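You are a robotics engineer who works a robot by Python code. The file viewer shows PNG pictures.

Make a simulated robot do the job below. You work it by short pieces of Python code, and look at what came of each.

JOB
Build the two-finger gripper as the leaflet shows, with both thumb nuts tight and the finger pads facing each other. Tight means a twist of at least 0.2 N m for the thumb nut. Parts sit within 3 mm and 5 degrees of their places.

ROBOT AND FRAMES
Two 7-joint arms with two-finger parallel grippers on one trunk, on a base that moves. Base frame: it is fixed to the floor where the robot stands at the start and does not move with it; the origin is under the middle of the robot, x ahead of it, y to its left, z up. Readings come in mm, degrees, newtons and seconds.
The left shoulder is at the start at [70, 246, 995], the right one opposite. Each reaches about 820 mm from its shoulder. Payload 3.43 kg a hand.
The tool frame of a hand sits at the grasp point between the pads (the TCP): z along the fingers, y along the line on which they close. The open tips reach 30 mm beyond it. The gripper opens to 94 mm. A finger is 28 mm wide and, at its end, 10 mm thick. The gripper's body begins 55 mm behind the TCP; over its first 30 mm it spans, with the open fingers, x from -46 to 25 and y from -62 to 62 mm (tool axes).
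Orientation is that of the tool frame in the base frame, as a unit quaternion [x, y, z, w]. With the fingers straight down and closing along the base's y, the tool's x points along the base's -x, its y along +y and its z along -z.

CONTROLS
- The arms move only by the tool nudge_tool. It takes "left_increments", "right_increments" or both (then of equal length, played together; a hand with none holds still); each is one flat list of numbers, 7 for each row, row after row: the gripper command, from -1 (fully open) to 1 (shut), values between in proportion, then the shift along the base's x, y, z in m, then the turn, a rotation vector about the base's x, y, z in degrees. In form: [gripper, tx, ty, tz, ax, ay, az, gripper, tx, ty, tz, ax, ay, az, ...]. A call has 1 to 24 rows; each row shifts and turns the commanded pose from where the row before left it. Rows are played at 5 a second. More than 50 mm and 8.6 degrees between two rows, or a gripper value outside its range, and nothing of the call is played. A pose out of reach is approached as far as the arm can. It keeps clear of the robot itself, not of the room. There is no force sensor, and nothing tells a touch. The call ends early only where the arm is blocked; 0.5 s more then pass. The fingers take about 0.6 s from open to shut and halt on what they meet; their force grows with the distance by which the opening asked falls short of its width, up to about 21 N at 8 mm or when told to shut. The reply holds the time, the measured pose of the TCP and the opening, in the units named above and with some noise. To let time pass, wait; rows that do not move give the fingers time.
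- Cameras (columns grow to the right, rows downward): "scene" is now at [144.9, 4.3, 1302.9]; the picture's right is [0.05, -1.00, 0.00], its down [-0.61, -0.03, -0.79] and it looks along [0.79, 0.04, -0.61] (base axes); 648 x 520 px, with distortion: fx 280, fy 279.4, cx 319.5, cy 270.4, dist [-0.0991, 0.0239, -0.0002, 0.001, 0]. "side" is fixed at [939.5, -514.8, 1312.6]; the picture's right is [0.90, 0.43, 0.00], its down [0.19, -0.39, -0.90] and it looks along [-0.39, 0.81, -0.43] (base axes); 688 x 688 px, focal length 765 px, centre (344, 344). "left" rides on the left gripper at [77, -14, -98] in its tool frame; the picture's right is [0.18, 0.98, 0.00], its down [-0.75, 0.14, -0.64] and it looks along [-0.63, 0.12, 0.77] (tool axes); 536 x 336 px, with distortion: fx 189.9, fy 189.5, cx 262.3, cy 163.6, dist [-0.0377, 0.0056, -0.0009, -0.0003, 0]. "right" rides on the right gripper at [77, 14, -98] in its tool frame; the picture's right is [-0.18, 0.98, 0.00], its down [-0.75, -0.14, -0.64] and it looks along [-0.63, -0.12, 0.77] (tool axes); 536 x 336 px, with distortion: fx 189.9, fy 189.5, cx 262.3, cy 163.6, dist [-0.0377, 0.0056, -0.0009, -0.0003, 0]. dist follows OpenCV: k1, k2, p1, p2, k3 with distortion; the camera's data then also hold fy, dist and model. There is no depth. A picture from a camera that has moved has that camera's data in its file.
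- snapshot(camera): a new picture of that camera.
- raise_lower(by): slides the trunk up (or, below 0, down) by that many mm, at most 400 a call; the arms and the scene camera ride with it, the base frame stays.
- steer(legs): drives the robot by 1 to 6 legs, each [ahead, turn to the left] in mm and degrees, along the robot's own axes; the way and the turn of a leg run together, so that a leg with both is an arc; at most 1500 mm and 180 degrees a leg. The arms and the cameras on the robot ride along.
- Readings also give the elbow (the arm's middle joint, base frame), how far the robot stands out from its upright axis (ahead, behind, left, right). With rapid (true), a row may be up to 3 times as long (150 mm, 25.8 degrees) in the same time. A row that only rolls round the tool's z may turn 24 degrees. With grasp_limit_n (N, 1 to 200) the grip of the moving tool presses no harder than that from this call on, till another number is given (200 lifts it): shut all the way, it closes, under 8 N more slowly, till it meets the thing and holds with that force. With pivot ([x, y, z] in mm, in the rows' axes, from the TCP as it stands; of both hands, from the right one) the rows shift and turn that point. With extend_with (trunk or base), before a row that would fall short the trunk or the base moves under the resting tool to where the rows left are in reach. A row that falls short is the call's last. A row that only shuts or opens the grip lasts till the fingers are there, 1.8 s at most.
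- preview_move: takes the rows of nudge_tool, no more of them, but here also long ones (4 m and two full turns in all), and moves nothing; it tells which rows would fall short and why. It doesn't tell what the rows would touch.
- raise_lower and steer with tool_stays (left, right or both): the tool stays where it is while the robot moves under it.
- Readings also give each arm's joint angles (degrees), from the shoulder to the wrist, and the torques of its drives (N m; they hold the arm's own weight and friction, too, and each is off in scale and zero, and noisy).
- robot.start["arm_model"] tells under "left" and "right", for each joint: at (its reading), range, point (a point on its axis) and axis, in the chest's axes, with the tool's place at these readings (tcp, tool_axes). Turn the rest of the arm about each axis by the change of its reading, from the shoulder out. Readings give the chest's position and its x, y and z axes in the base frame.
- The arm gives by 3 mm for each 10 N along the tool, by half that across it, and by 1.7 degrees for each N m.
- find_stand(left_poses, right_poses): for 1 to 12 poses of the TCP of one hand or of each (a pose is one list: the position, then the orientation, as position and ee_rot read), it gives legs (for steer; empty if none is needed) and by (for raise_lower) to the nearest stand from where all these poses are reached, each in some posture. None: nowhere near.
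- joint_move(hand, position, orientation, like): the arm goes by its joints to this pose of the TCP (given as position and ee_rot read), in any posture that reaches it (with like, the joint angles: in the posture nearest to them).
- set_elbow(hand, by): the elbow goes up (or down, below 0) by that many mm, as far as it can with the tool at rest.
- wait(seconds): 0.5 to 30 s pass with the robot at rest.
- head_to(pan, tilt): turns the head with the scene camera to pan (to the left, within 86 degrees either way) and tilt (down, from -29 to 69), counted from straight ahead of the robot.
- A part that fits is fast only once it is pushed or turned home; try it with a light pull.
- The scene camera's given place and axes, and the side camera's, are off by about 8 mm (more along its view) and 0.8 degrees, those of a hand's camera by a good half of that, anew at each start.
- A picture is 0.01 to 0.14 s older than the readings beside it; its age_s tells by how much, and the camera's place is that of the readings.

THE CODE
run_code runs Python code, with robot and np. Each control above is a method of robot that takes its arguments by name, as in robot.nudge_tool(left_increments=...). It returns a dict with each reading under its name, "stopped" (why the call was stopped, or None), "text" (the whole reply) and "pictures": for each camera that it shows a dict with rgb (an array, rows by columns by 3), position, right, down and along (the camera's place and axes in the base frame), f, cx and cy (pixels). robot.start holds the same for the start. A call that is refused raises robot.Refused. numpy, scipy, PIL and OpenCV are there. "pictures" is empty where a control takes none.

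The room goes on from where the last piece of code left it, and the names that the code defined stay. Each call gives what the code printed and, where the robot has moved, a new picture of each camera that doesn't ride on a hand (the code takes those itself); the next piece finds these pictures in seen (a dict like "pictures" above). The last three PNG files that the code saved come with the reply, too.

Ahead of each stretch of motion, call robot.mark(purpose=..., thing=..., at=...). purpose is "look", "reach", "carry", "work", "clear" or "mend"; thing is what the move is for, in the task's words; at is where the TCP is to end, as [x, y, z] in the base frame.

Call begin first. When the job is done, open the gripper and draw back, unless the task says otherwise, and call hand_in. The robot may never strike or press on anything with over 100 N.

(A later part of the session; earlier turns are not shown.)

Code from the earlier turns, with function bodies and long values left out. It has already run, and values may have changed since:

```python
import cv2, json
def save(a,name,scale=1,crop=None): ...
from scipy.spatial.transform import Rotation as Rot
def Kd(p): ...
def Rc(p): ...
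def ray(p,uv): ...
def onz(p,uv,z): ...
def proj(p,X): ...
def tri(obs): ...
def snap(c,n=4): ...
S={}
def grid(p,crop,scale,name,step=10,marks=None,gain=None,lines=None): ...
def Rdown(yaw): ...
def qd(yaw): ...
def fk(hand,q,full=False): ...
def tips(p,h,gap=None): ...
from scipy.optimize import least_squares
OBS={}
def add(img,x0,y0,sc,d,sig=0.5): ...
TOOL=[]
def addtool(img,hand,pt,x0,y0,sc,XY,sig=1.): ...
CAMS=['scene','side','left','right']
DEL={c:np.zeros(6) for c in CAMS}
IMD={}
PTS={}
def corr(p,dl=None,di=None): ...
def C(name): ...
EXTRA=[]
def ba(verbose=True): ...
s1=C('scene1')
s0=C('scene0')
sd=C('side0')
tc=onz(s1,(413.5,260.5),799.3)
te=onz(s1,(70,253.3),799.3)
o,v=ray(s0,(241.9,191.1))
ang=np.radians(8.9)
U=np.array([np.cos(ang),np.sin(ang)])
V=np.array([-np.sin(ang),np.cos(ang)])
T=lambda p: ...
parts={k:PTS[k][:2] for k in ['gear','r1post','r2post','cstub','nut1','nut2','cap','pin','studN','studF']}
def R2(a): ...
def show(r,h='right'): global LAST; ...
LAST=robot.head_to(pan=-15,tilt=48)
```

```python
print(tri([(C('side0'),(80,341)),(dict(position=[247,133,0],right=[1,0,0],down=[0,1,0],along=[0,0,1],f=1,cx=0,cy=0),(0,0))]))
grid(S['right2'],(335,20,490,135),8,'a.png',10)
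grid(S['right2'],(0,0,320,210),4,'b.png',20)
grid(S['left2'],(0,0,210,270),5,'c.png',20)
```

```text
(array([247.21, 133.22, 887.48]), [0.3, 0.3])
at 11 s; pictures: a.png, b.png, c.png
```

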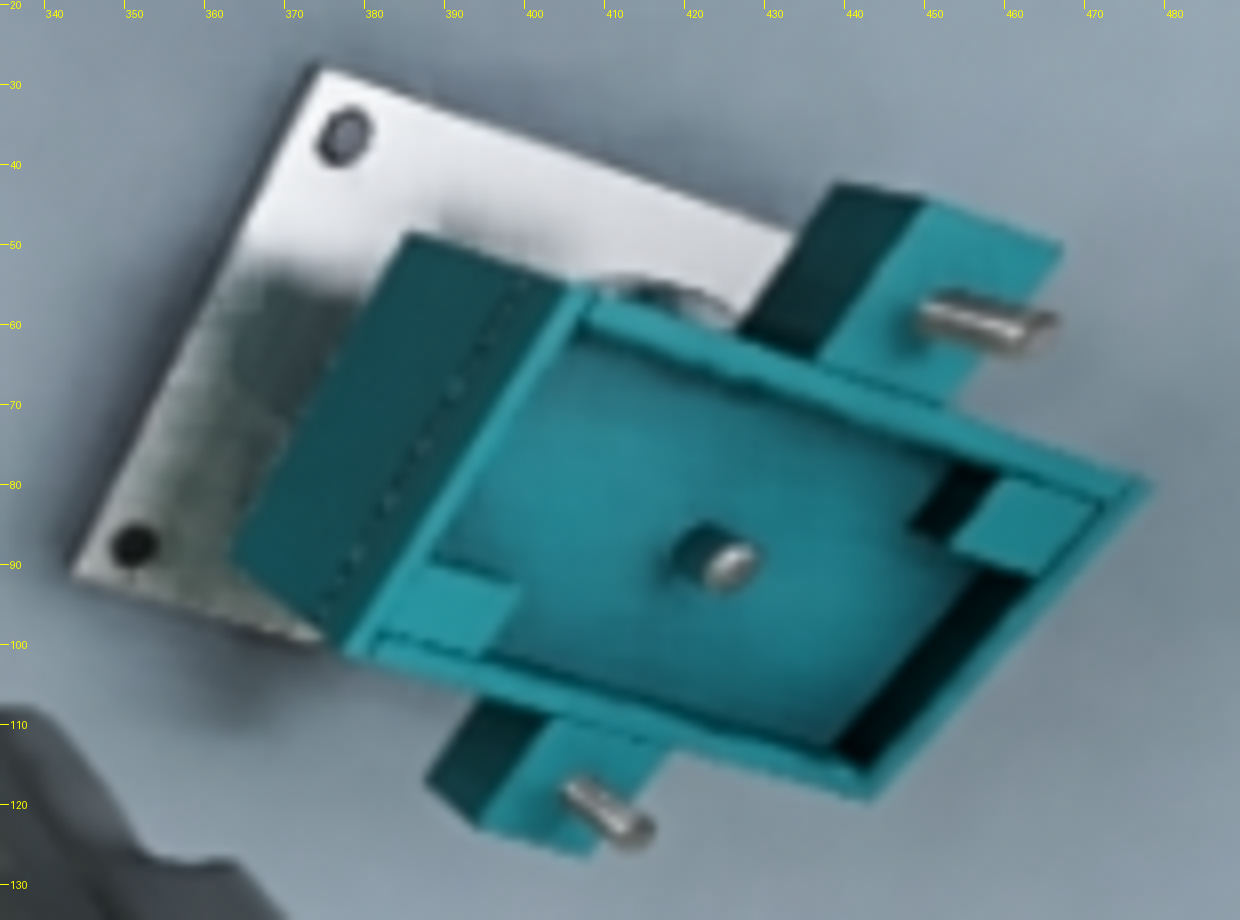

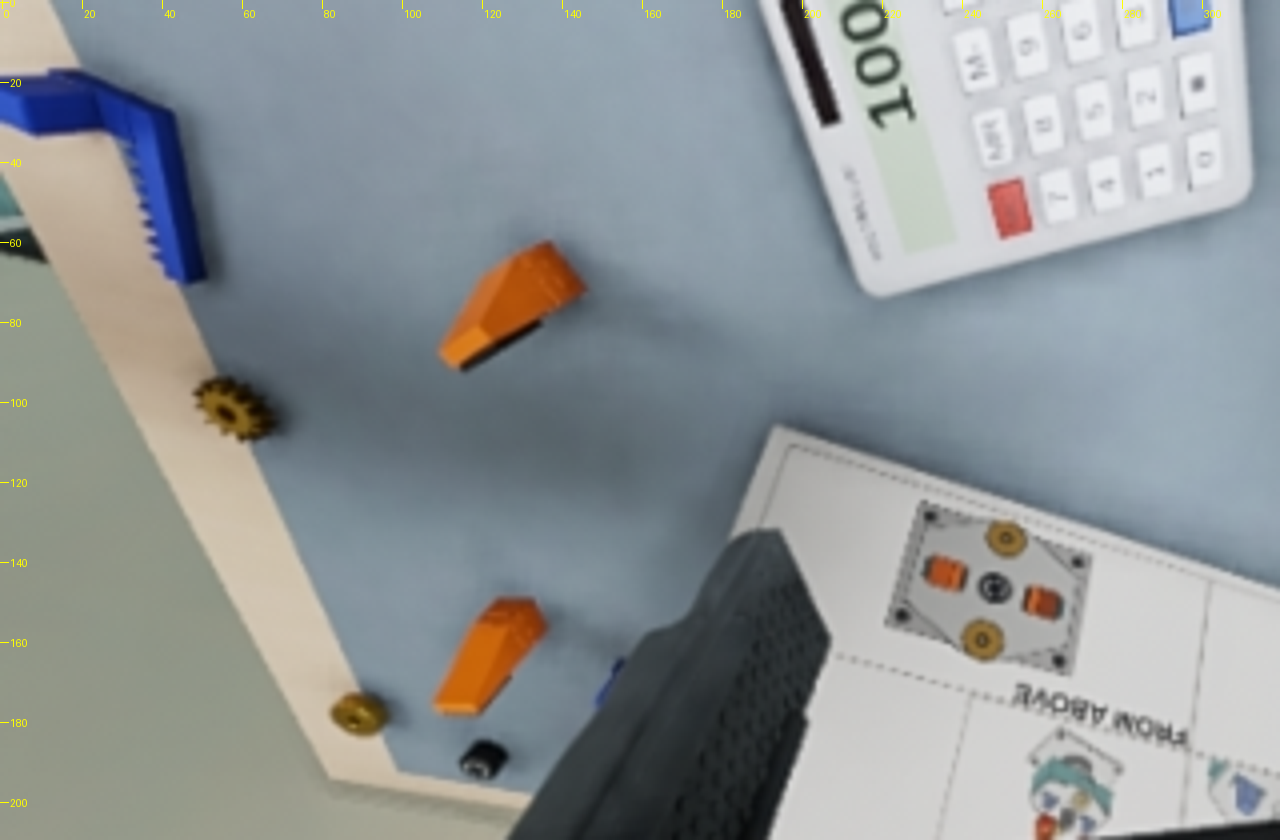

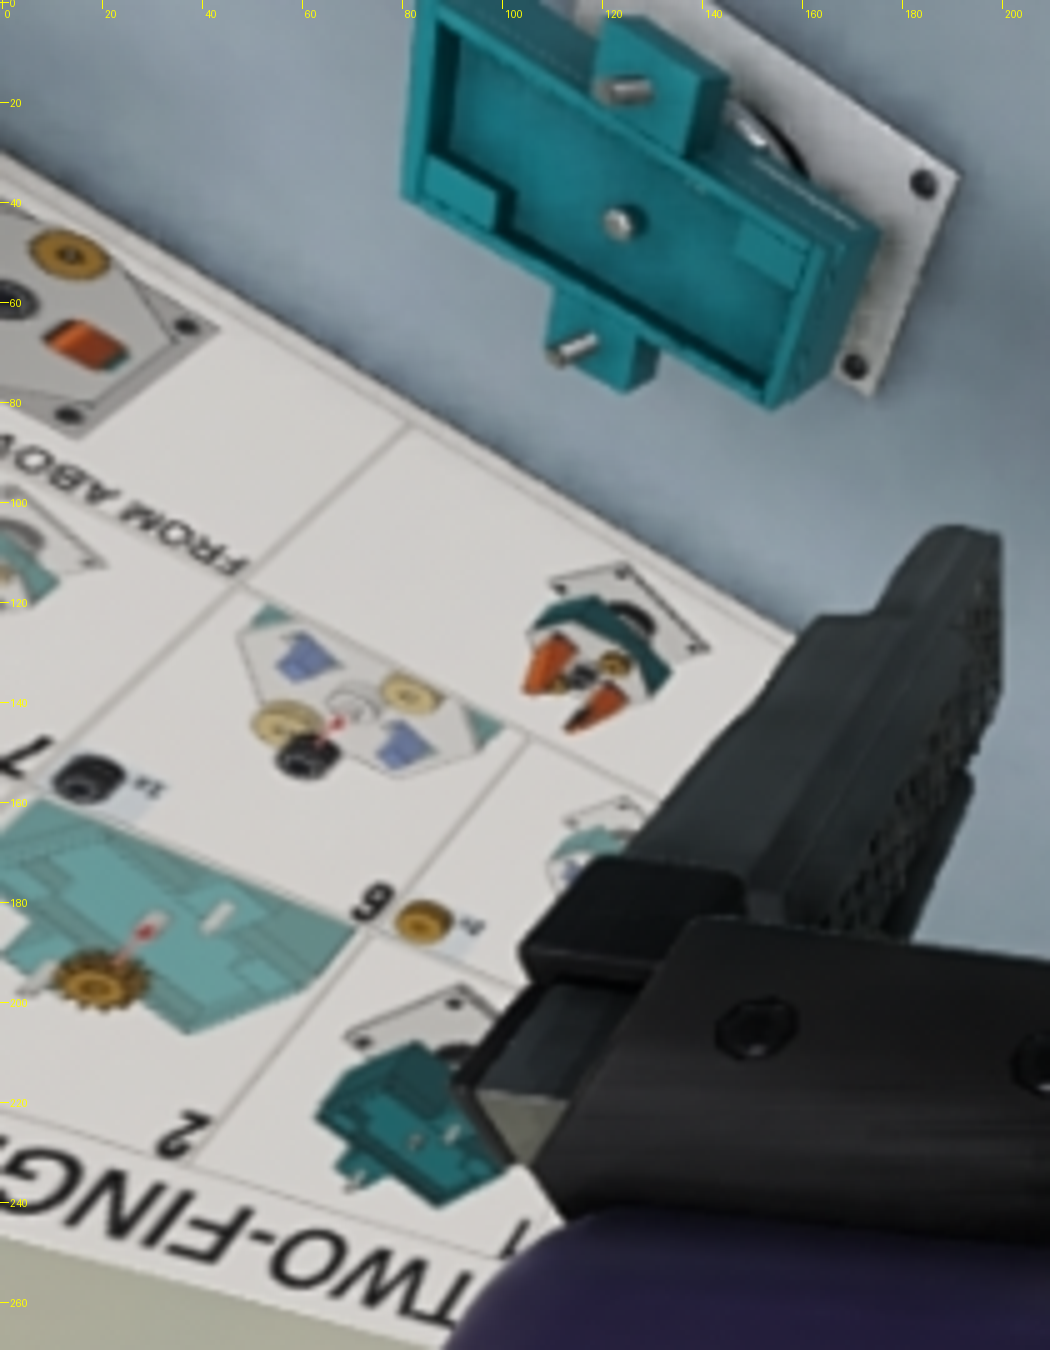

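```python
add('right2',335,20,8,dict(bNR=(345,136),bFR=(134,546),pin=(732,567),studN=(1031,331),studF=(632,830),hNR=(572,281),hNL=(1157,485),hFL=(870,803),hFR=(343,654)))
add('right2',0,0,4,dict(red=(1009,208),gear=(227,414),nut2=(355,718),cap=(479,767),lfBR=(776,425),matFR=(397,771)))
add('left2',0,0,5,dict(pin=(617,224),studN=(606,93),studF=(556,355),bNL=(923,184),hFR=(401,195),hFL=(771,411),hNL=(831,243)))
add('scene2',0,0,2,dict(pin=(511,602),bNL=(469,663),bNR=(557,677),bFR=(577,622),red=(714,649),blue=(668,702),chL=(889,756),chR=(956,744),nut1=(1043,762),gear=(973,583),lfBR=(789,589),lfBL=(479,523)),sig=0.7)
del OBS['right0','r2post']
ba()
def rectify(p,BL,BR,TR,sc=3):
    BL,BR,TR=[np.array(v,float) for v in (BL,BR,TR)]
    ex=BR-BL;W=np.linalg.norm(ex);ex/=W; ey=TR-BR; ey-=ex*(ey@ex);H=np.linalg.norm(ey);ey/=H
    xs,ys=np.meshgrid(np.arange(0,W,1/sc),np.arange(H,0,-1/sc))
    X=BL+xs[...,None]*ex+ys[...,None]*ey
    Xc=(X-np.array(p['position']))@Rc(p); uv=projf(p,X.reshape(-1,3)).reshape(xs.shape+(2,)).astype(np.float32)
    uv[(Xc[...,2]<0.3*np.linalg.norm(Xc,axis=-1))]=-10
    return cv2.remap(p['rgb'],uv[...,0],uv[...,1],cv2.INTER_CUBIC)
def projf(p,X):
    K,d=Kd(p); Xc=(np.atleast_2d(X)-np.array(p['position']))@Rc(p)
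    x=Xc[:,0]/Xc[:,2];y=Xc[:,1]/Xc[:,2];r2=x*x+y*y; k=1+d[0]*r2+d[1]*r2*r2+d[4]*r2**3
    return np.stack([K[0,0]*(x*k+2*d[2]*x*y+d[3]*(r2+2*x*x))+K[0,2],K[1,1]*(y*k+d[2]*(r2+2*y*y)+2*d[3]*x*y)+K[1,2]],1)
proj=lambda p,X:projf(p,np.array(X,float))
LF=(PTS['lfBL'],PTS['lfBR'],[768,232,1063])
a=rectify(C('right2'),*LF,sc=10); print(a.shape); save(a[2100:,2600:3900],'a.png')
```

```text
rms 0.3565788084573832
scene [-6.2   2.16 -6.95  0.82 -0.55 -0.47] [1.35 1.12 1.03 0.11 0.13 0.1 ]
side [-5.36  0.61  3.18 -0.4  -0.    0.02] [2.26 1.78 1.94 0.12 0.13 0.09]
left [ 1.22  0.23 -1.58  0.03  0.41 -0.55] [0.67 0.74 0.85 0.19 0.15 0.11]
right [ 3.42 -3.39  4.48  0.18 -0.45 -0.42] [0.65 0.66 0.81 0.17 0.12 0.11]
bFR [485.98 453.5  808.29] [0.86 0.96 1.17]
bNL [398.84 543.32 808.34] [0.98 1.04 1.19]
bNR [414.81 442.66 808.26] [0.8  0.9  1.17]
blue [424.   320.39 812.71] [0.74 0.83 1.13]
cap [900.94  93.15 814.72] [1.3  1.16 1.01]
chL [438.86  93.79 803.82] [0.62 0.68 0.77]
chR [472.28  27.75 803.89] [0.63 0.66 0.77]
cstub [455.44  60.86 820.05] [0.63 0.66 0.84]
gear [698.51   0.22 809.1 ] [0.95 0.86 0.88]
hFL [460.78 553.72 886.53] [0.87 0.99 1.05]
hFR [476.62 452.56 886.56] [0.77 0.85 1.03]
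hNL [407.84 545.56 886.46] [0.84 1.05 1.06]
hNR [424.01 443.83 886.45] [0.73 0.86 1.06]
lfBL [598.67 645.91 802.68] [4.49 5.48 4.71]
lfBR [617.66 225.07 801.75] [0.82 0.78 0.93]
lfback [807.66 232.99 801.85] [1.12 1.18 1.12]
matFR [949.51  32.07 799.43] [1.41 1.21 0.9 ]
matNR [349.61 -62.08 799.4 ] [0.97 0.91 0.89]
nut1 [471.9  -54.02 813.98] [0.63 0.67 0.8 ]
nut2 [886.27  26.05 813.94] [1.3  1.1  0.82]
pin [442.44 498.87 885.28] [0.78 0.88 1.08]
r1post [586.51 -18.47 832.89] [0.88 0.91 0.95]
red [498.14 289.85 817.14] [0.73 0.72 1.03]
studF [478.83 504.26 903.01] [0.81 0.89 1.02]
studN [405.92 493.17 903.14] [0.74 0.84 1.01]
res left0 tool[14. 47. 30.] [-0.2  -1.17]
res left2 hNL [-1.07  1.45]
res right0 tool[14. 47. 30.] [-1.81  0.16]
res right0 tool[ 14. -47.  30.] [ 1.19 -0.63]
res scene1 cstub [ 0.04 -1.3 ]
res scene2 bFR [-1.38  0.46]
res side0 tool[ 0. 47. 30.] [ 0.27 -1.25]
(3016, 4213, 3)
at 11 s; pictures: a.png
```

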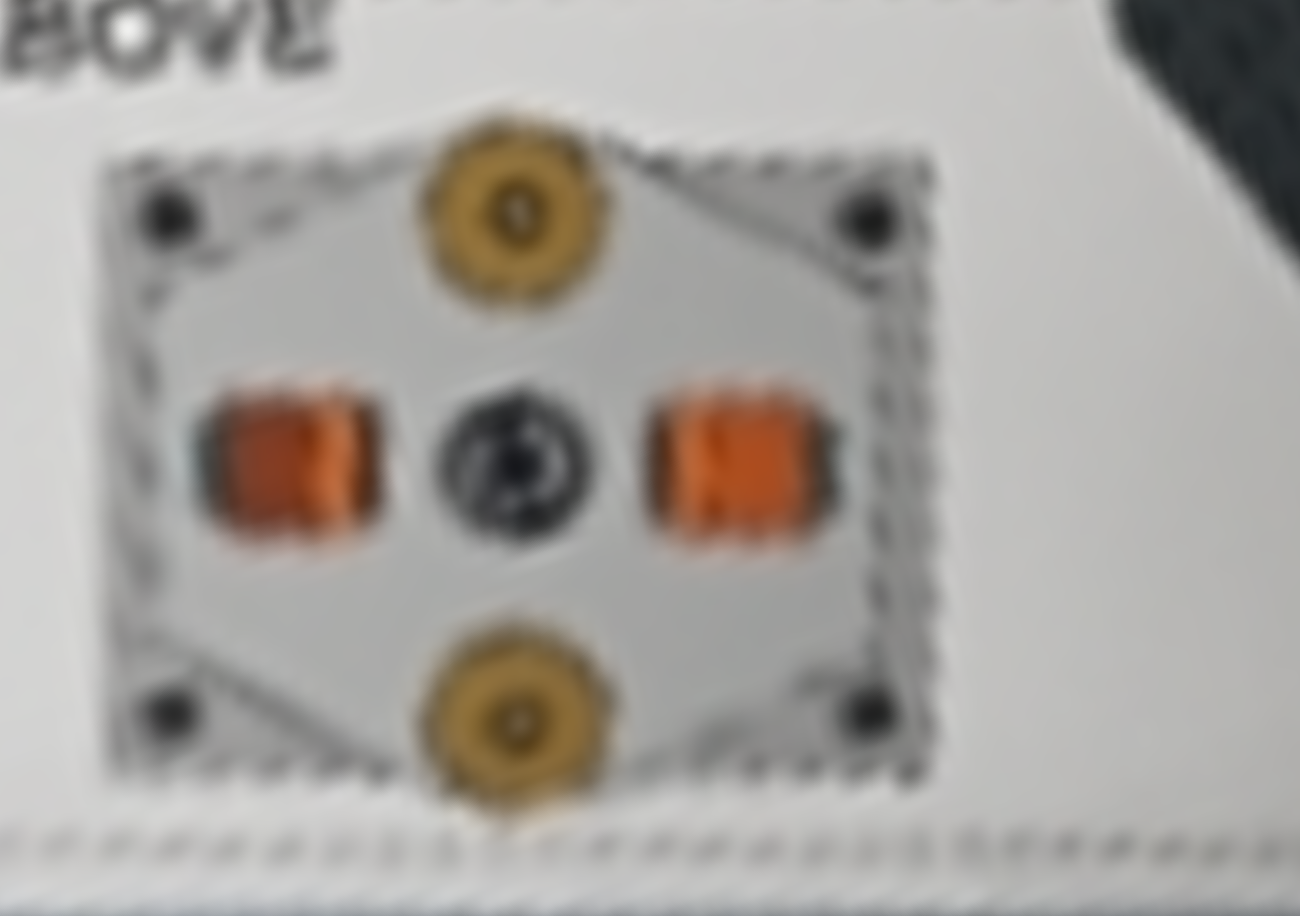

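```python
from scipy.interpolate import CubicSpline, PchipInterpolator
def yaw_of(R): 
    M=(R if isinstance(R,np.ndarray) else R.as_matrix()); return np.degrees(np.arctan2(-M[1,0],-M[0,0]))
def ori(v): return Rot.from_rotvec(np.radians([v[4],v[5],0]))*Rdown(v[3])
CMD={h:np.array(list(LAST[h+'_position'])+[yaw_of(Rot.from_quat(LAST[h+'_ee_rot'])),0,0]) for h in ['left','right']}
GRIP={'left':-1.,'right':-1.}
def g_of(gap): return float(np.clip(1-2*gap/94.,-1,1))
def full(v): v=list(v); return np.array(v+[0]*(6-len(v)),float)
def plan(h,way,vmax=40,wmax=8.3,n=None,ramp=2):
    W=np.array([CMD[h]]+[full(w) for w in way])
    seg=np.maximum(np.linalg.norm(np.diff(W[:,:3],axis=0),axis=1)/vmax,np.linalg.norm(np.diff(W[:,3:],axis=0),axis=1)/wmax)+1e-6
    s=np.concatenate([[0],np.cumsum(seg)])
    f=PchipInterpolator(s,W) if len(W)>2 else (lambda t:W[0]+np.outer(t/s[-1],W[1]-W[0]))
    D=f(np.linspace(0,s[-1],800)); d=np.diff(D,axis=0)
    c=np.concatenate([[0],np.cumsum(np.maximum(np.linalg.norm(d[:,:3],axis=1)/vmax,np.linalg.norm(d[:,3:],axis=1)/wmax)+1e-9)])
    N=1
    while True:
        w=np.minimum(1,np.minimum(np.arange(1,N+1),np.arange(N,0,-1))/ramp)
        if w.sum()>=c[-1] and (n is None or N>=n): break
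        N+=1
    tt=np.cumsum(w)/w.sum()*c[-1]
    return np.stack([np.interp(tt,c,D[:,j]) for j in range(6)],1)
def rows_of(start,Q,g):
    out=[];prev=start
    for q,gg in zip(Q,g):
        dr=(ori(q)*ori(prev).inv()).as_rotvec(degrees=True)
        out+= [float(gg)]+[float(x) for x in (q[:3]-prev[:3])/1000]+[float(x) for x in dr]; prev=q
    return out
LOG=[]
def go(way,gap=None,g=None,left=None,preview=False,h='right',kw={},**k):
    Q=plan(h,way,**k); N=len(Q)
    if gap is not None: g=g_of(gap)
    G=np.full(N,GRIP[h]) if g is None else GRIP[h]+(g-GRIP[h])*np.minimum(1,np.arange(1,N+1)/max(1,min(N-1,4)))
    QL=plan('left',left,n=N)[:N] if left else None
    if preview:
        idx=np.unique(np.linspace(0,N-1,min(N,24)).round().astype(int))
        a={h+'_increments':rows_of(CMD[h],Q[idx],G[idx])}
        if left: a['left_increments']=rows_of(CMD['left'],QL[idx],[GRIP['left']]*len(idx))
        r=robot.preview_move(**a); print(N,'rows:',r['text']); return r
    for idx in np.array_split(np.arange(N),int(np.ceil(N/24))):
        a={h+'_increments':rows_of(CMD[h],Q[idx],G[idx])}
        if left: a['left_increments']=rows_of(CMD['left'],QL[idx],[GRIP['left']]*len(idx))
        r=robot.nudge_tool(**a,**kw)
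        CMD[h]=Q[idx[-1]].copy(); GRIP[h]=float(G[idx[-1]])
        if left: CMD['left']=QL[idx[-1]].copy()
        if r['stopped']: print('STOPPED',r['text']); break
    show(r,h); print(' cmd',CMD[h],'meas-cmd',np.array(r[h+'_position'])-CMD[h][:3]); LOG.append((CMD[h].copy(),{k:v for k,v in r.items() if k not in('pictures','text')}))
    return r
# mount of the hand camera from the readings
def mount(p): 
    h=p['cam']; return p[h+'_R'].T@(p['position']-p[h+'_p']), p[h+'_R'].T@Rc(p)
for n in ['right0','right2','left0','left2']: print(n,mount(S[n])[0],Rot.from_matrix(mount(S[n])[1]).as_euler('xyz',degrees=True))
def simcam(v):
    t,Rm=mount(S['right2']); R=ori(full(v)).as_matrix(); q=dict(S['right2']); q['position']=np.array(v[:3])+R@t; q['right'],q['down'],q['along']=(R@Rm).T; return corr(q)
def lfpt(a,b): BL,BR,TR=[np.array(v,float) for v in LF]; return BL+(BR-BL)*a+(TR-BR)*b
for v in [(560,260,1000,-35),(560,280,1000,-45),(570,250,990,-25),(580,250,1000,-45)]:
    print(v,proj(simcam(v),[lfpt(a,b) for a,b in [(.5,.88),(.74,.88),(.97,.88),(.5,.6),(.74,.6),(.97,.6),(.62,.33)]]).round().tolist())
lp=np.array([44.5,204.1])+R2(33)@[400,480]; print(lp)
go([(560,270,1000,-40),(660,60,930,-75),(698,0,885,-80)],left=[(lp[0],lp[1],1092,33)],preview=True)
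```

```text
right0 [ 75.18  13.25 -99.15] [-39.82   0.04 100.74]
right2 [ 76.74  13.1  -96.8 ] [-39.86  -0.01 100.64]
left0 [ 74.9  -15.4  -97.92] [-40.12   0.01  79.48]
left2 [ 76.35 -14.48 -96.17] [-39.79  -0.13  79.37]
(560, 260, 1000, -35) [[823.0, 209.0], [502.0, 264.0], [383.0, 295.0], [570.0, 98.0], [425.0, 174.0], [339.0, 218.0], [417.0, 82.0]]
(560, 280, 1000, -45) [[1030.0, 160.0], [520.0, 254.0], [398.0, 292.0], [576.0, 64.0], [425.0, 165.0], [346.0, 217.0], [406.0, 70.0]]
(570, 250, 990, -25) [[724.0, 255.0], [480.0, 286.0], [361.0, 308.0], [557.0, 136.0], [416.0, 190.0], [325.0, 225.0], [420.0, 99.0]]
(580, 250, 1000, -45) [[3127.0, -179.0], [575.0, 226.0], [418.0, 279.0], [670.0, -22.0], [449.0, 130.0], [355.0, 197.0], [425.0, 26.0]]
[118.54 824.52]
19 rows: every row is in reach
at 11 s; pictures: scene, side
```

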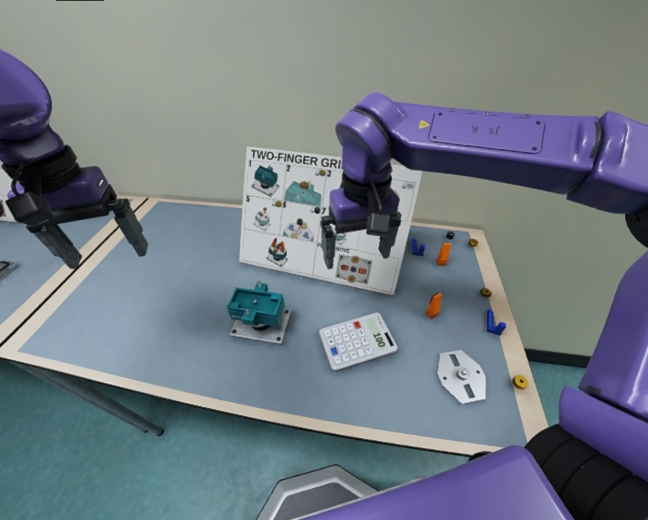

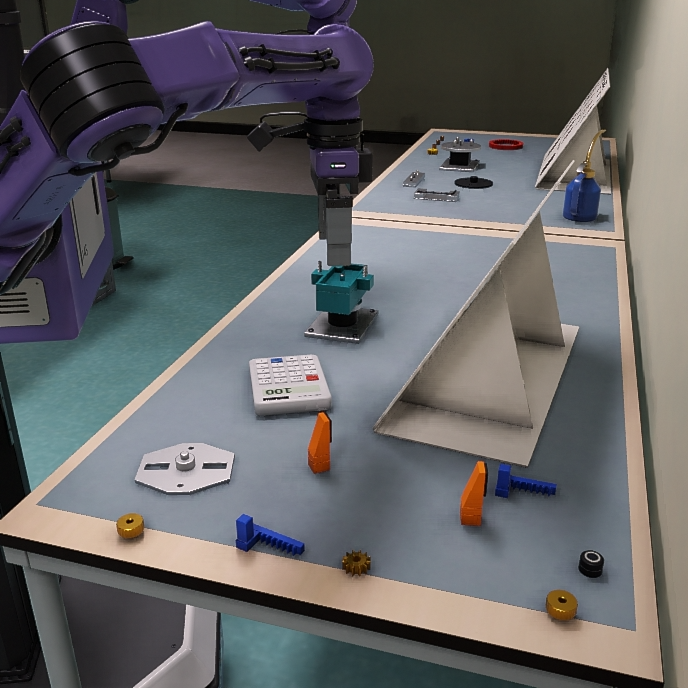

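```python
MNT={'right':(np.array([77.,14,-98]),Rot.from_matrix([mount(S[n])[1] for n in['right0','right2']]).mean().as_matrix()),
     'left':(np.array([77.,-14,-98]),Rot.from_matrix([mount(S[n])[1] for n in['left0','left2']]).mean().as_matrix())}
def tie(p):
    h=p['cam']
    if h in MNT:
        p.setdefault('given',(p['position'].copy(),Rc(p).copy()))
        t,Rm=MNT[h]; p['position']=p[h+'_p']+p[h+'_R']@t; p['right'],p['down'],p['along']=(p[h+'_R']@Rm).T
    return p
print({k:v for k,v in IMD.items()})
for n in S: tie(S[n])
ba(); print({k:v for k,v in IMD.items()})
best=[]
g3=np.array([lfpt(a,b) for a in np.linspace(.5,.74,5) for b in np.linspace(.6,.88,5)]);g4=np.array([lfpt(a,b) for a in np.linspace(.74,.97,5) for b in np.linspace(.6,.88,5)])
def vis(uv): u,v=uv.T; return (u>0)&(u<535)&(v>0)&(v<335)&~((v>195)&(u>90)&(u<440+(v-260)*.6*(v>260)))&~((v>115)&(u>190)&(u<300+(v-115)*.7))
for x in range(530,620,20):
  for y in range(200,320,20):
    for z in [1000,1025,1050]:
      for w in range(-90,-10,10):
        c=simcam((x,y,z,w)); a=proj(c,g3);b=proj(c,g4)
        ar=lambda a:cv2.contourArea(a[[0,4,24,20]].astype(np.float32))
        best.append((vis(a).mean()+vis(b).mean()*.7,min(ar(a),9999),x,y,z,w,vis(a).mean(),vis(b).mean()))
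best.sort(reverse=True)
for b in best[:12]: print(np.round(b,2))
for z in [1000,1025]: print([np.round(b,2) for b in best if b[4]==z][:4])
```

```text
{'left0': array([ 0.06, -0.14, -0.16,  0.05,  0.03,  0.01]), 'right0': array([-0.01, -0.05, -0.02,  0.03, -0.03,  0.01]), 'scene0': array([-0.06, -0.06,  0.13,  0.03, -0.  ,  0.  ]), 'scene1': array([ 0.06,  0.  , -0.14,  0.03,  0.02, -0.  ]), 'side0': array([-0.,  0.,  0., -0., -0.,  0.]), 'left2': array([-0.24,  0.21,  0.02, -0.05, -0.03, -0.03]), 'right2': array([ 0.23,  0.14, -0.22, -0.02,  0.01, -0.04]), 'scene2': array([-0.05,  0.07, -0.01, -0.05, -0.04, -0.01])}
rms 0.34279041650409603
scene [-6.33  1.61 -7.61  0.82 -0.58 -0.34] [1.35 1.13 1.03 0.11 0.13 0.1 ]
side [-7.46  1.9   2.29 -0.3   0.17  0.  ] [2.27 1.78 1.94 0.12 0.13 0.09]
left [-0.51  2.01 -0.63 -0.08  0.45 -0.28] [0.67 0.75 0.83 0.19 0.14 0.11]
right [ 2.82 -1.52  5.52  0.25 -0.41 -0.3 ] [0.62 0.66 0.79 0.17 0.12 0.12]
bFR [486.91 454.65 808.83] [0.86 0.96 1.14]
bNL [400.02 545.13 808.86] [0.98 1.04 1.17]
bNR [415.58 443.93 808.8 ] [0.79 0.89 1.14]
blue [424.6  321.38 813.09] [0.74 0.83 1.11]
cap [901.42  93.05 814.65] [1.3  1.15 1.  ]
chL [439.06  94.39 803.73] [0.62 0.67 0.77]
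chR [472.38  28.2  803.78] [0.63 0.65 0.76]
cstub [455.59  61.34 819.94] [0.62 0.65 0.83]
gear [698.68   0.21 809.03] [0.96 0.85 0.87]
hFL [462.   554.98 887.39] [0.87 0.99 1.03]
hFR [477.58 453.55 887.37] [0.77 0.84 1.  ]
hNL [408.88 546.99 887.3 ] [0.84 1.03 1.03]
hNR [424.89 444.91 887.24] [0.72 0.85 1.03]
lfBL [600.02 647.16 803.54] [4.51 5.5  4.71]
lfBR [618.19 225.55 802.01] [0.82 0.77 0.91]
lfback [808.34 233.34 802.  ] [1.12 1.17 1.11]
matFR [949.91  31.86 799.18] [1.41 1.2  0.9 ]
matNR [349.6  -61.49 799.16] [0.97 0.91 0.89]
nut1 [471.86 -53.65 813.77] [0.63 0.66 0.8 ]
nut2 [886.57  25.88 813.74] [1.31 1.09 0.82]
pin [443.45 500.06 886.09] [0.77 0.87 1.05]
r1post [586.51 -18.29 832.69] [0.88 0.9  0.94]
red [498.77 290.59 817.52] [0.73 0.72 1.01]
studF [479.93 505.25 903.91] [0.8  0.88 0.99]
studN [406.88 494.4  904.01] [0.74 0.83 0.98]
res left0 tool[14. 47. 30.] [-0.56 -1.67]
res left2 hNL [-0.9  1.3]
res right0 tool[14. 47. 30.] [-1.44  0.52]
res scene1 cstub [ 0.07 -1.21]
res scene2 bFR [-1.4   0.42]
{'left0': array([ 0.05,  0.19, -0.09, -0.02,  0.03,  0.  ]), 'right0': array([ 0.11,  0.03, -0.15,  0.02, -0.  ,  0.06]), 'scene0': array([-0.  , -0.05,  0.19,  0.01,  0.04,  0.01]), 'scene1': array([ 0.01,  0.1 , -0.19,  0.01, -0.02, -0.01]), 'side0': array([-0.,  0.,  0., -0.,  0.,  0.]), 'left2': array([-0.11,  0.03, -0.04, -0.01, -0.01, -0.  ]), 'right2': array([ 0.09, -0.22, -0.1 ,  0.02, -0.01, -0.09]), 'scene2': array([-0.05, -0.04, -0.02, -0.  , -0.03, -0.01])}
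[   1.28 9999.    610.    260.   1050.    -40.      0.8     0.68]
[   1.25 9999.    610.    220.   1050.    -20.      0.8     0.64]
[   1.24 9999.    610.    300.   1050.    -50.      0.88    0.52]
[   1.24 9999.    610.    280.   1050.    -40.      0.88    0.52]
[   1.22 9999.    610.    260.   1050.    -30.      0.88    0.48]
[   1.22 9999.    590.    300.   1050.    -50.      0.88    0.48]
[   1.22 9999.    590.    280.   1050.    -40.      0.88    0.48]
[   1.22 9999.    590.    260.   1050.    -50.      0.6     0.88]
[   1.21 9999.    570.    300.   1050.    -60.      0.68    0.76]
[   1.21 9999.    610.    300.   1050.    -60.      0.76    0.64]
[   1.21 9999.    610.    240.   1050.    -30.      0.76    0.64]
[   1.2  9999.    590.    220.   1050.    -20.      0.84    0.52]
[array([   0.92, 9999.  ,  610.  ,  300.  , 1000.  ,  -60.  ,    0.56,
          0.52]), array([   0.87, 9999.  ,  610.  ,  300.  , 1000.  ,  -80.  ,    0.28,
          0.84]), array([   0.86, 9999.  ,  610.  ,  300.  , 1000.  ,  -50.  ,    0.64,
          0.32]), array([   0.86, 9999.  ,  590.  ,  300.  , 1000.  ,  -70.  ,    0.36,
          0.72])]
[array([   1.08, 9999.  ,  610.  ,  300.  , 1025.  ,  -50.  ,    0.8 ,
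          0.4 ]), array([   1.07, 9999.  ,  590.  ,  300.  , 1025.  ,  -70.  ,    0.48,
          0.84]), array([   1.04, 9999.  ,  610.  ,  300.  , 1025.  ,  -60.  ,    0.68,
          0.52]), array([   1.04, 9999.  ,  610.  ,  280.  , 1025.  ,  -40.  ,    0.76,
          0.4 ])]
at 11 s; pictures: none, as the robot has not moved
```

```python
_snap=snap
def snap(c,n=6): return tie(_snap(c,n))
robot.mark(purpose='reach',thing='pinion',at=[698,0,832])
go([(578,265,1035,-47)],gap=46,left=[(118.5,824.5,1092,33)])
S['right3']=snap('right',10); S['scene3']=snap('scene',2)
grid(S['right3'],(0,0,536,336),2,'a.png',50)
save(rectify(C('right3'),*LF,sc=5)[100:1100,900:],'b.png')
```

```text
t 14.0 stop None | p [577.2, 264.9, 1035.3] yaw,tilt [-46.92   0.21   0.09] gap 46.0 
 q [143.9, 46.7, 50.7, 100.7, 90.0, 107.6, -93.5] tq [11.92, -5.8, 8.15, -2.65, 0.07, 0.09, 0.0] elbow [463.1, -49.9, 1216.7] chest [44.6, 204.2, 1052.8] base [44.9, 203.0, 33.0]
 cmd [ 578.  265. 1035.  -47.    0.    0.] meas-cmd [-0.8 -0.1  0.3]
at 14 s; pictures: scene, side, a.png, b.png
```

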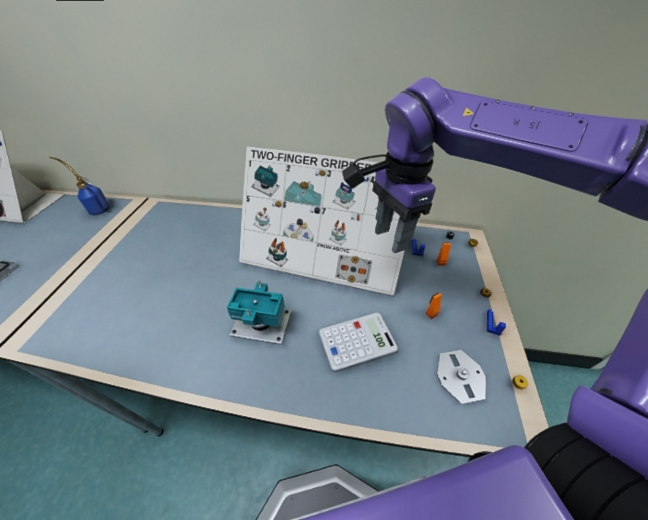

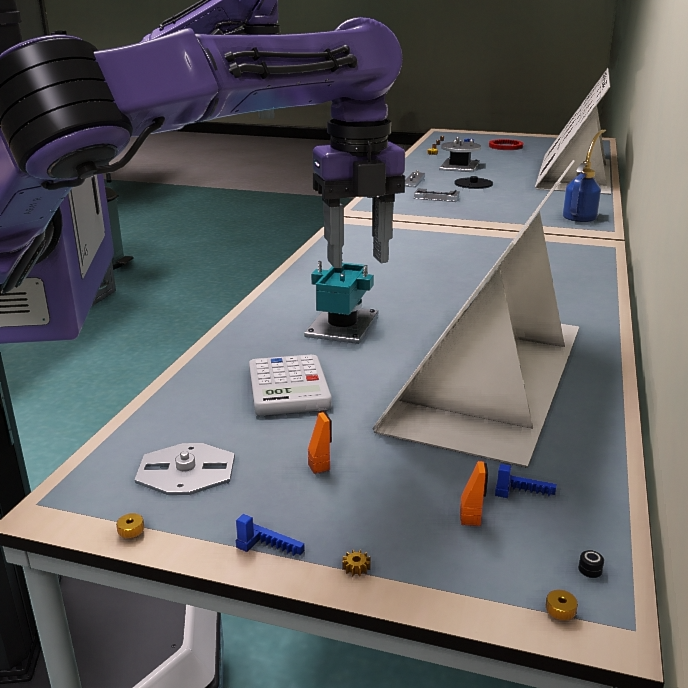

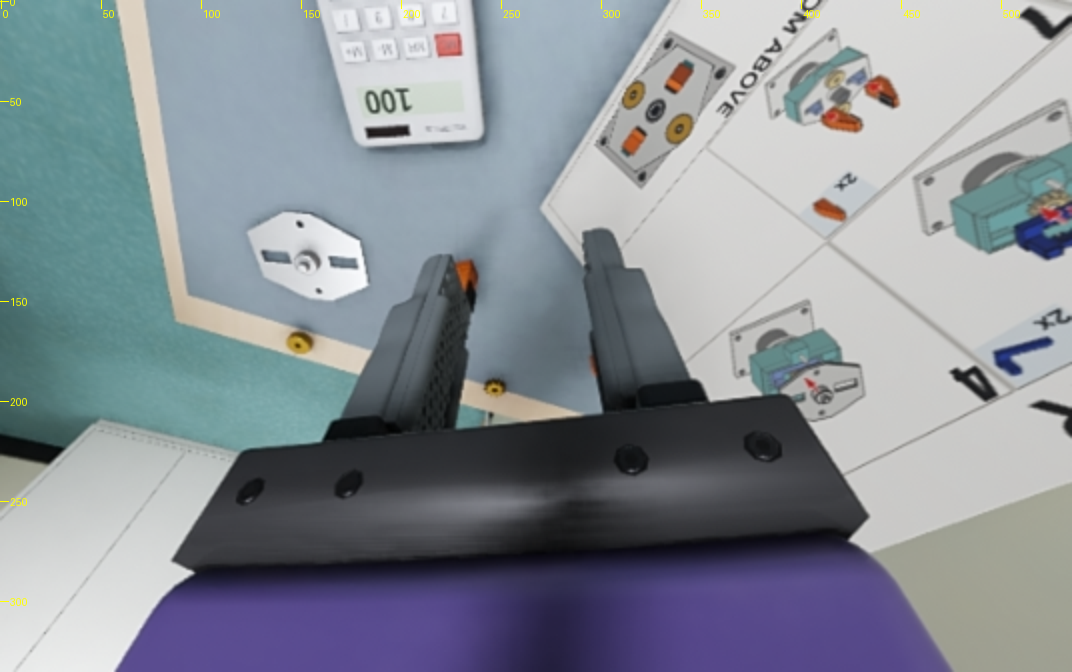

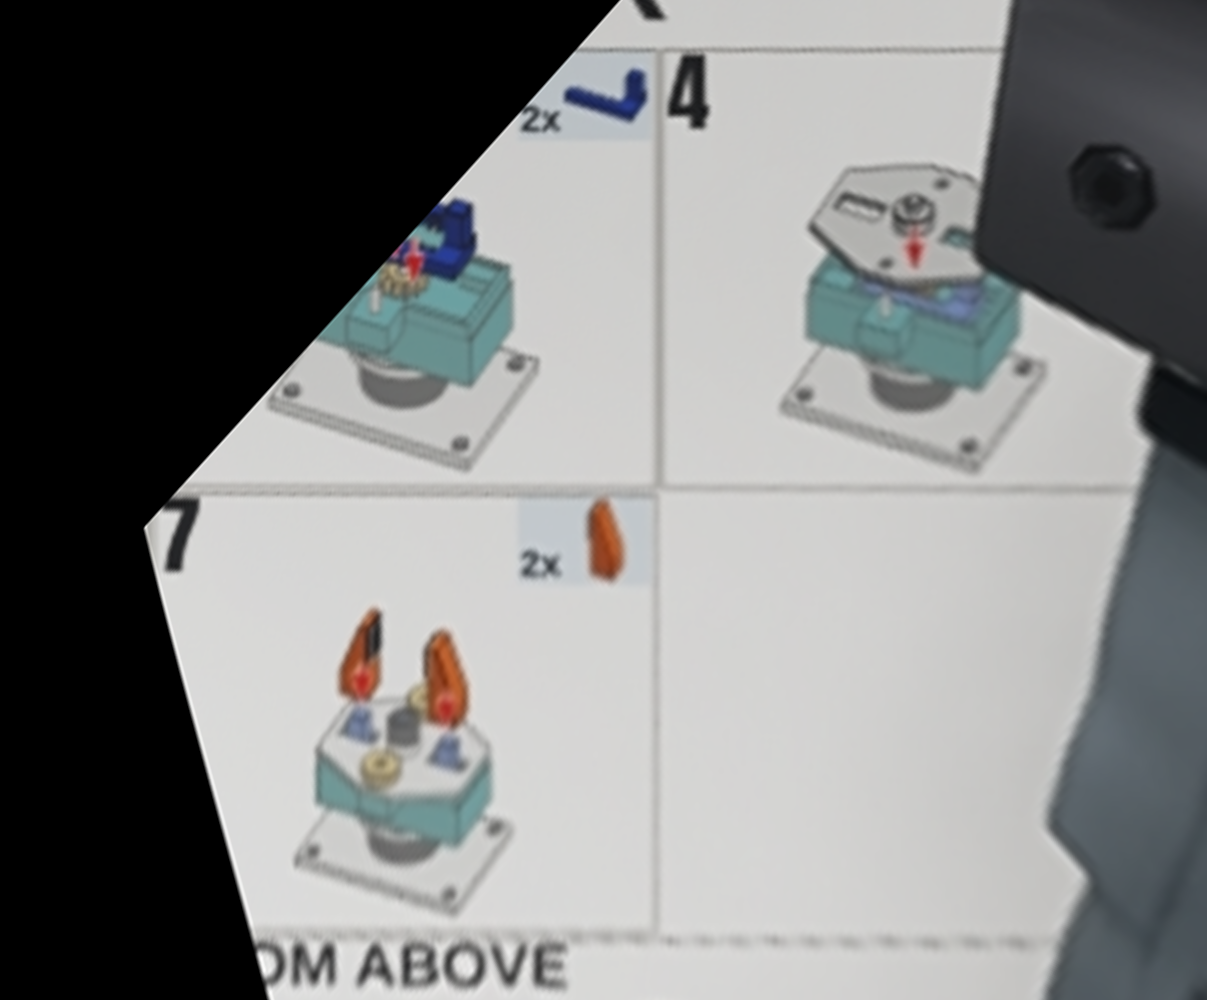

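```python
go([(660,80,950,-65),(698,1,868,-75)])
S['right4']=snap('right',10); S['side4']=snap('side',2); S['scene4']=snap('scene',2)
grid(S['right4'],(0,0,536,336),2,'a.png',50)
grid(S['right4'],(90,30,330,210),6,'b.png',10,marks=proj(C('right4'),[PTS['gear'],PTS['r1post']]))
grid(S['scene4'],(230,135,430,305),6,'c.png',20)
```

```text
t 16.5 stop None | p [697.6, -0.7, 866.6] yaw,tilt [-75.05   0.07  -0.09] gap 46.0 
 q [152.0, 88.9, 27.7, 96.1, 55.7, 109.4, -100.6] tq [8.76, -15.24, 10.66, 0.28, 0.04, 0.17, -0.03] elbow [422.2, -188.9, 1058.6] chest [44.4, 204.2, 1052.7] base [44.9, 203.0, 33.0]
 cmd [698.   1. 868. -75.   0.   0.] meas-cmd [-0.4 -1.7 -1.4]
at 17 s; pictures: scene, side, a.png, b.png, c.png
```

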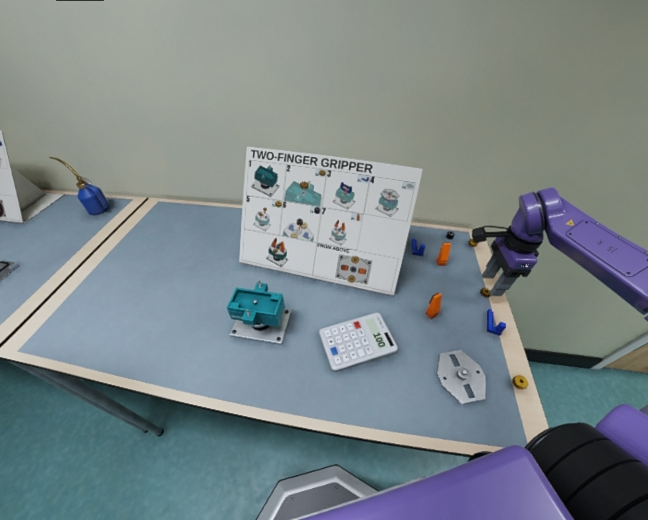

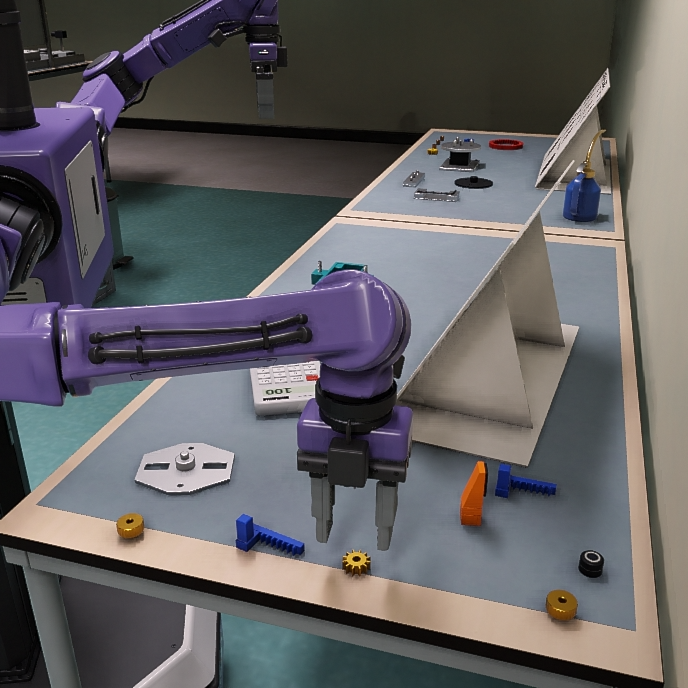

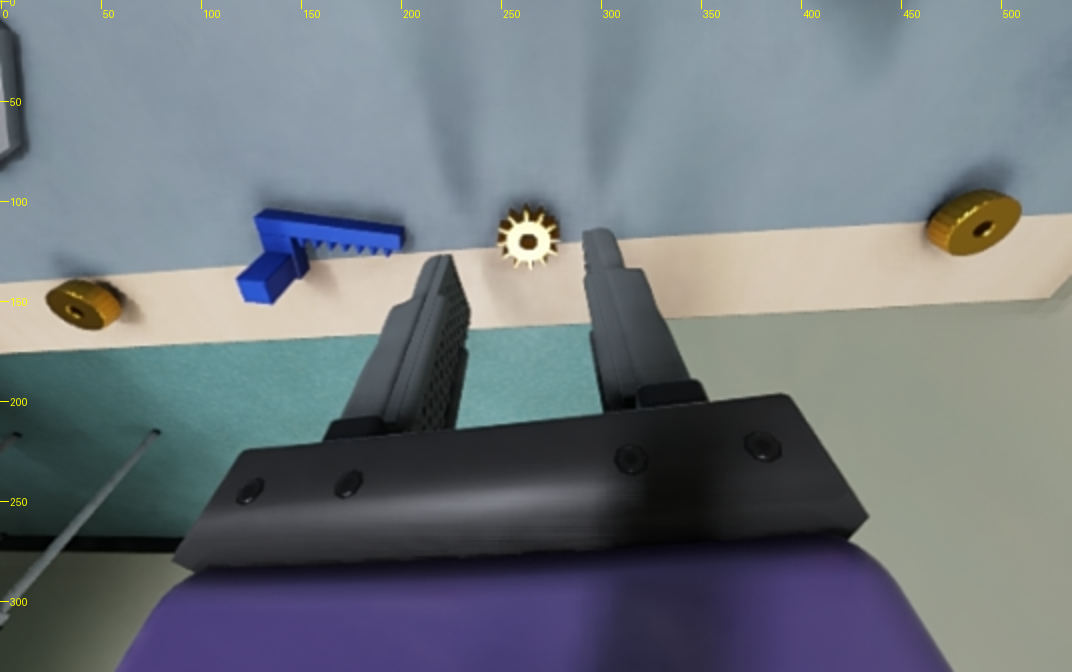

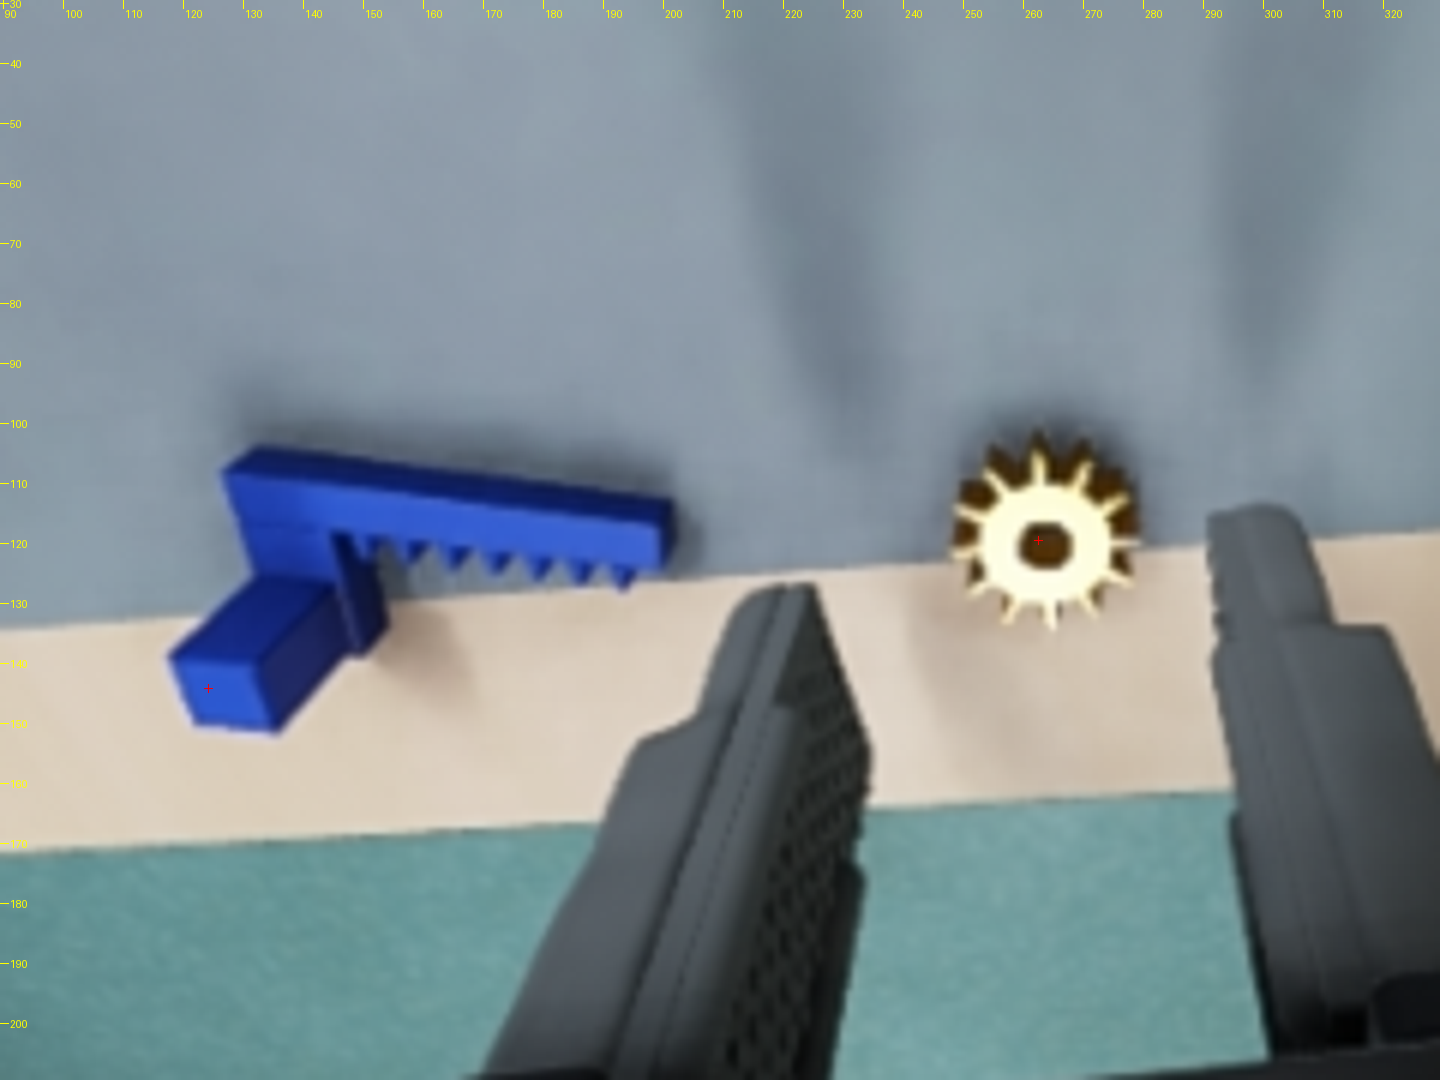

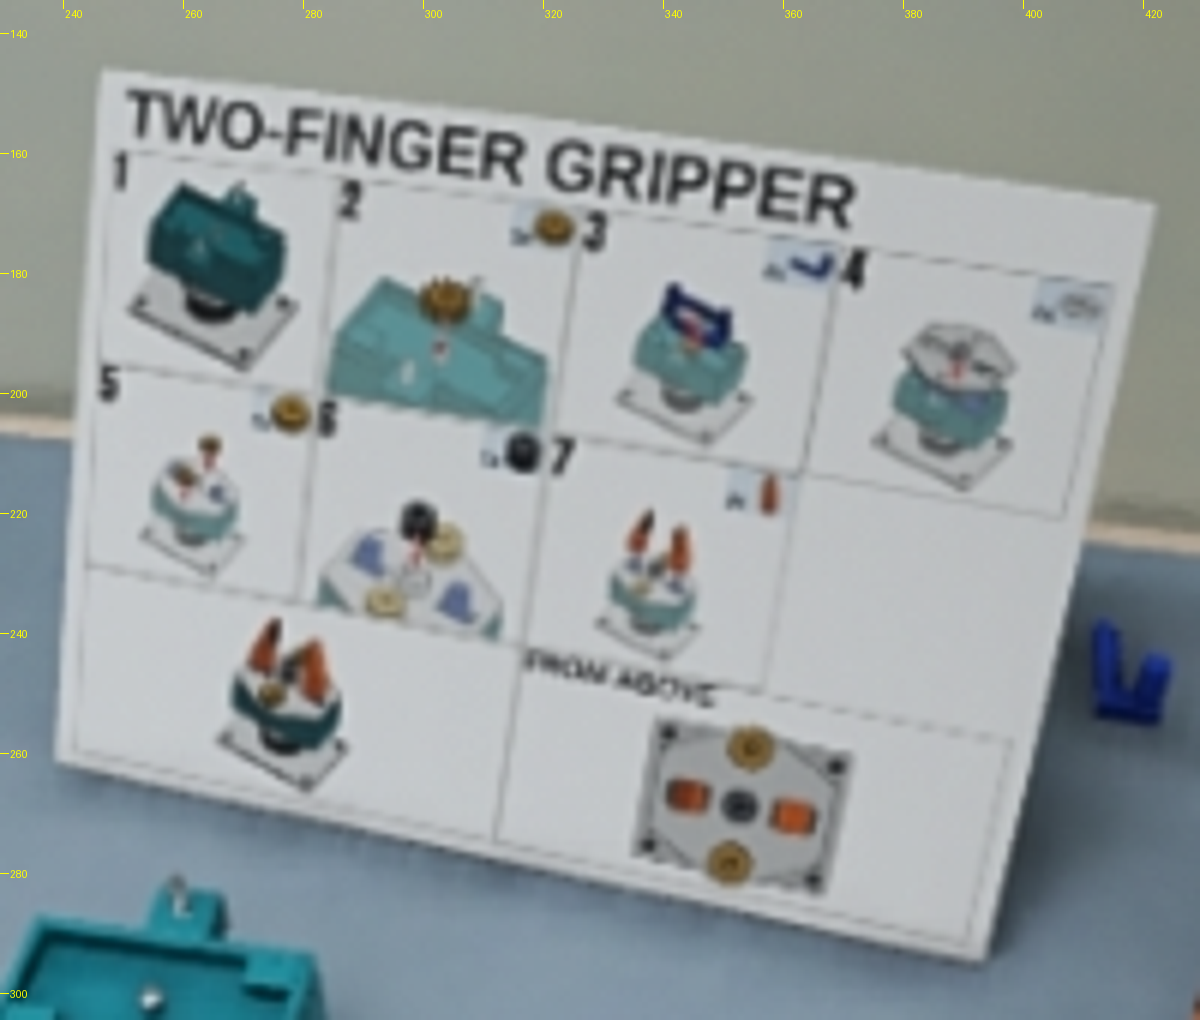

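```python
add('right4',90,30,6,dict(gear=(1045,546),r1post=(226,693)),sig=.3)
grid(S['right4'],(440,80,536,150),10,'a.png',10)
grid(S['right4'],(0,120,80,180),10,'b.png',10)
grid(S['right3'],(110,10,290,210),6,'c.png',10)
for n in ['right3','right4']:
    g=S[n]['given']; print(n,S[n]['position']-g[0],Rot.from_matrix(Rc(S[n])@g[1].T).as_rotvec(degrees=True))
```

```text
right3 [-1.    1.25  1.76] [ 0.11  0.03 -0.15]
right4 [-2.72  0.26  0.78] [ 0.21 -0.15 -0.09]
at 17 s; pictures: a.png, b.png, c.png
```

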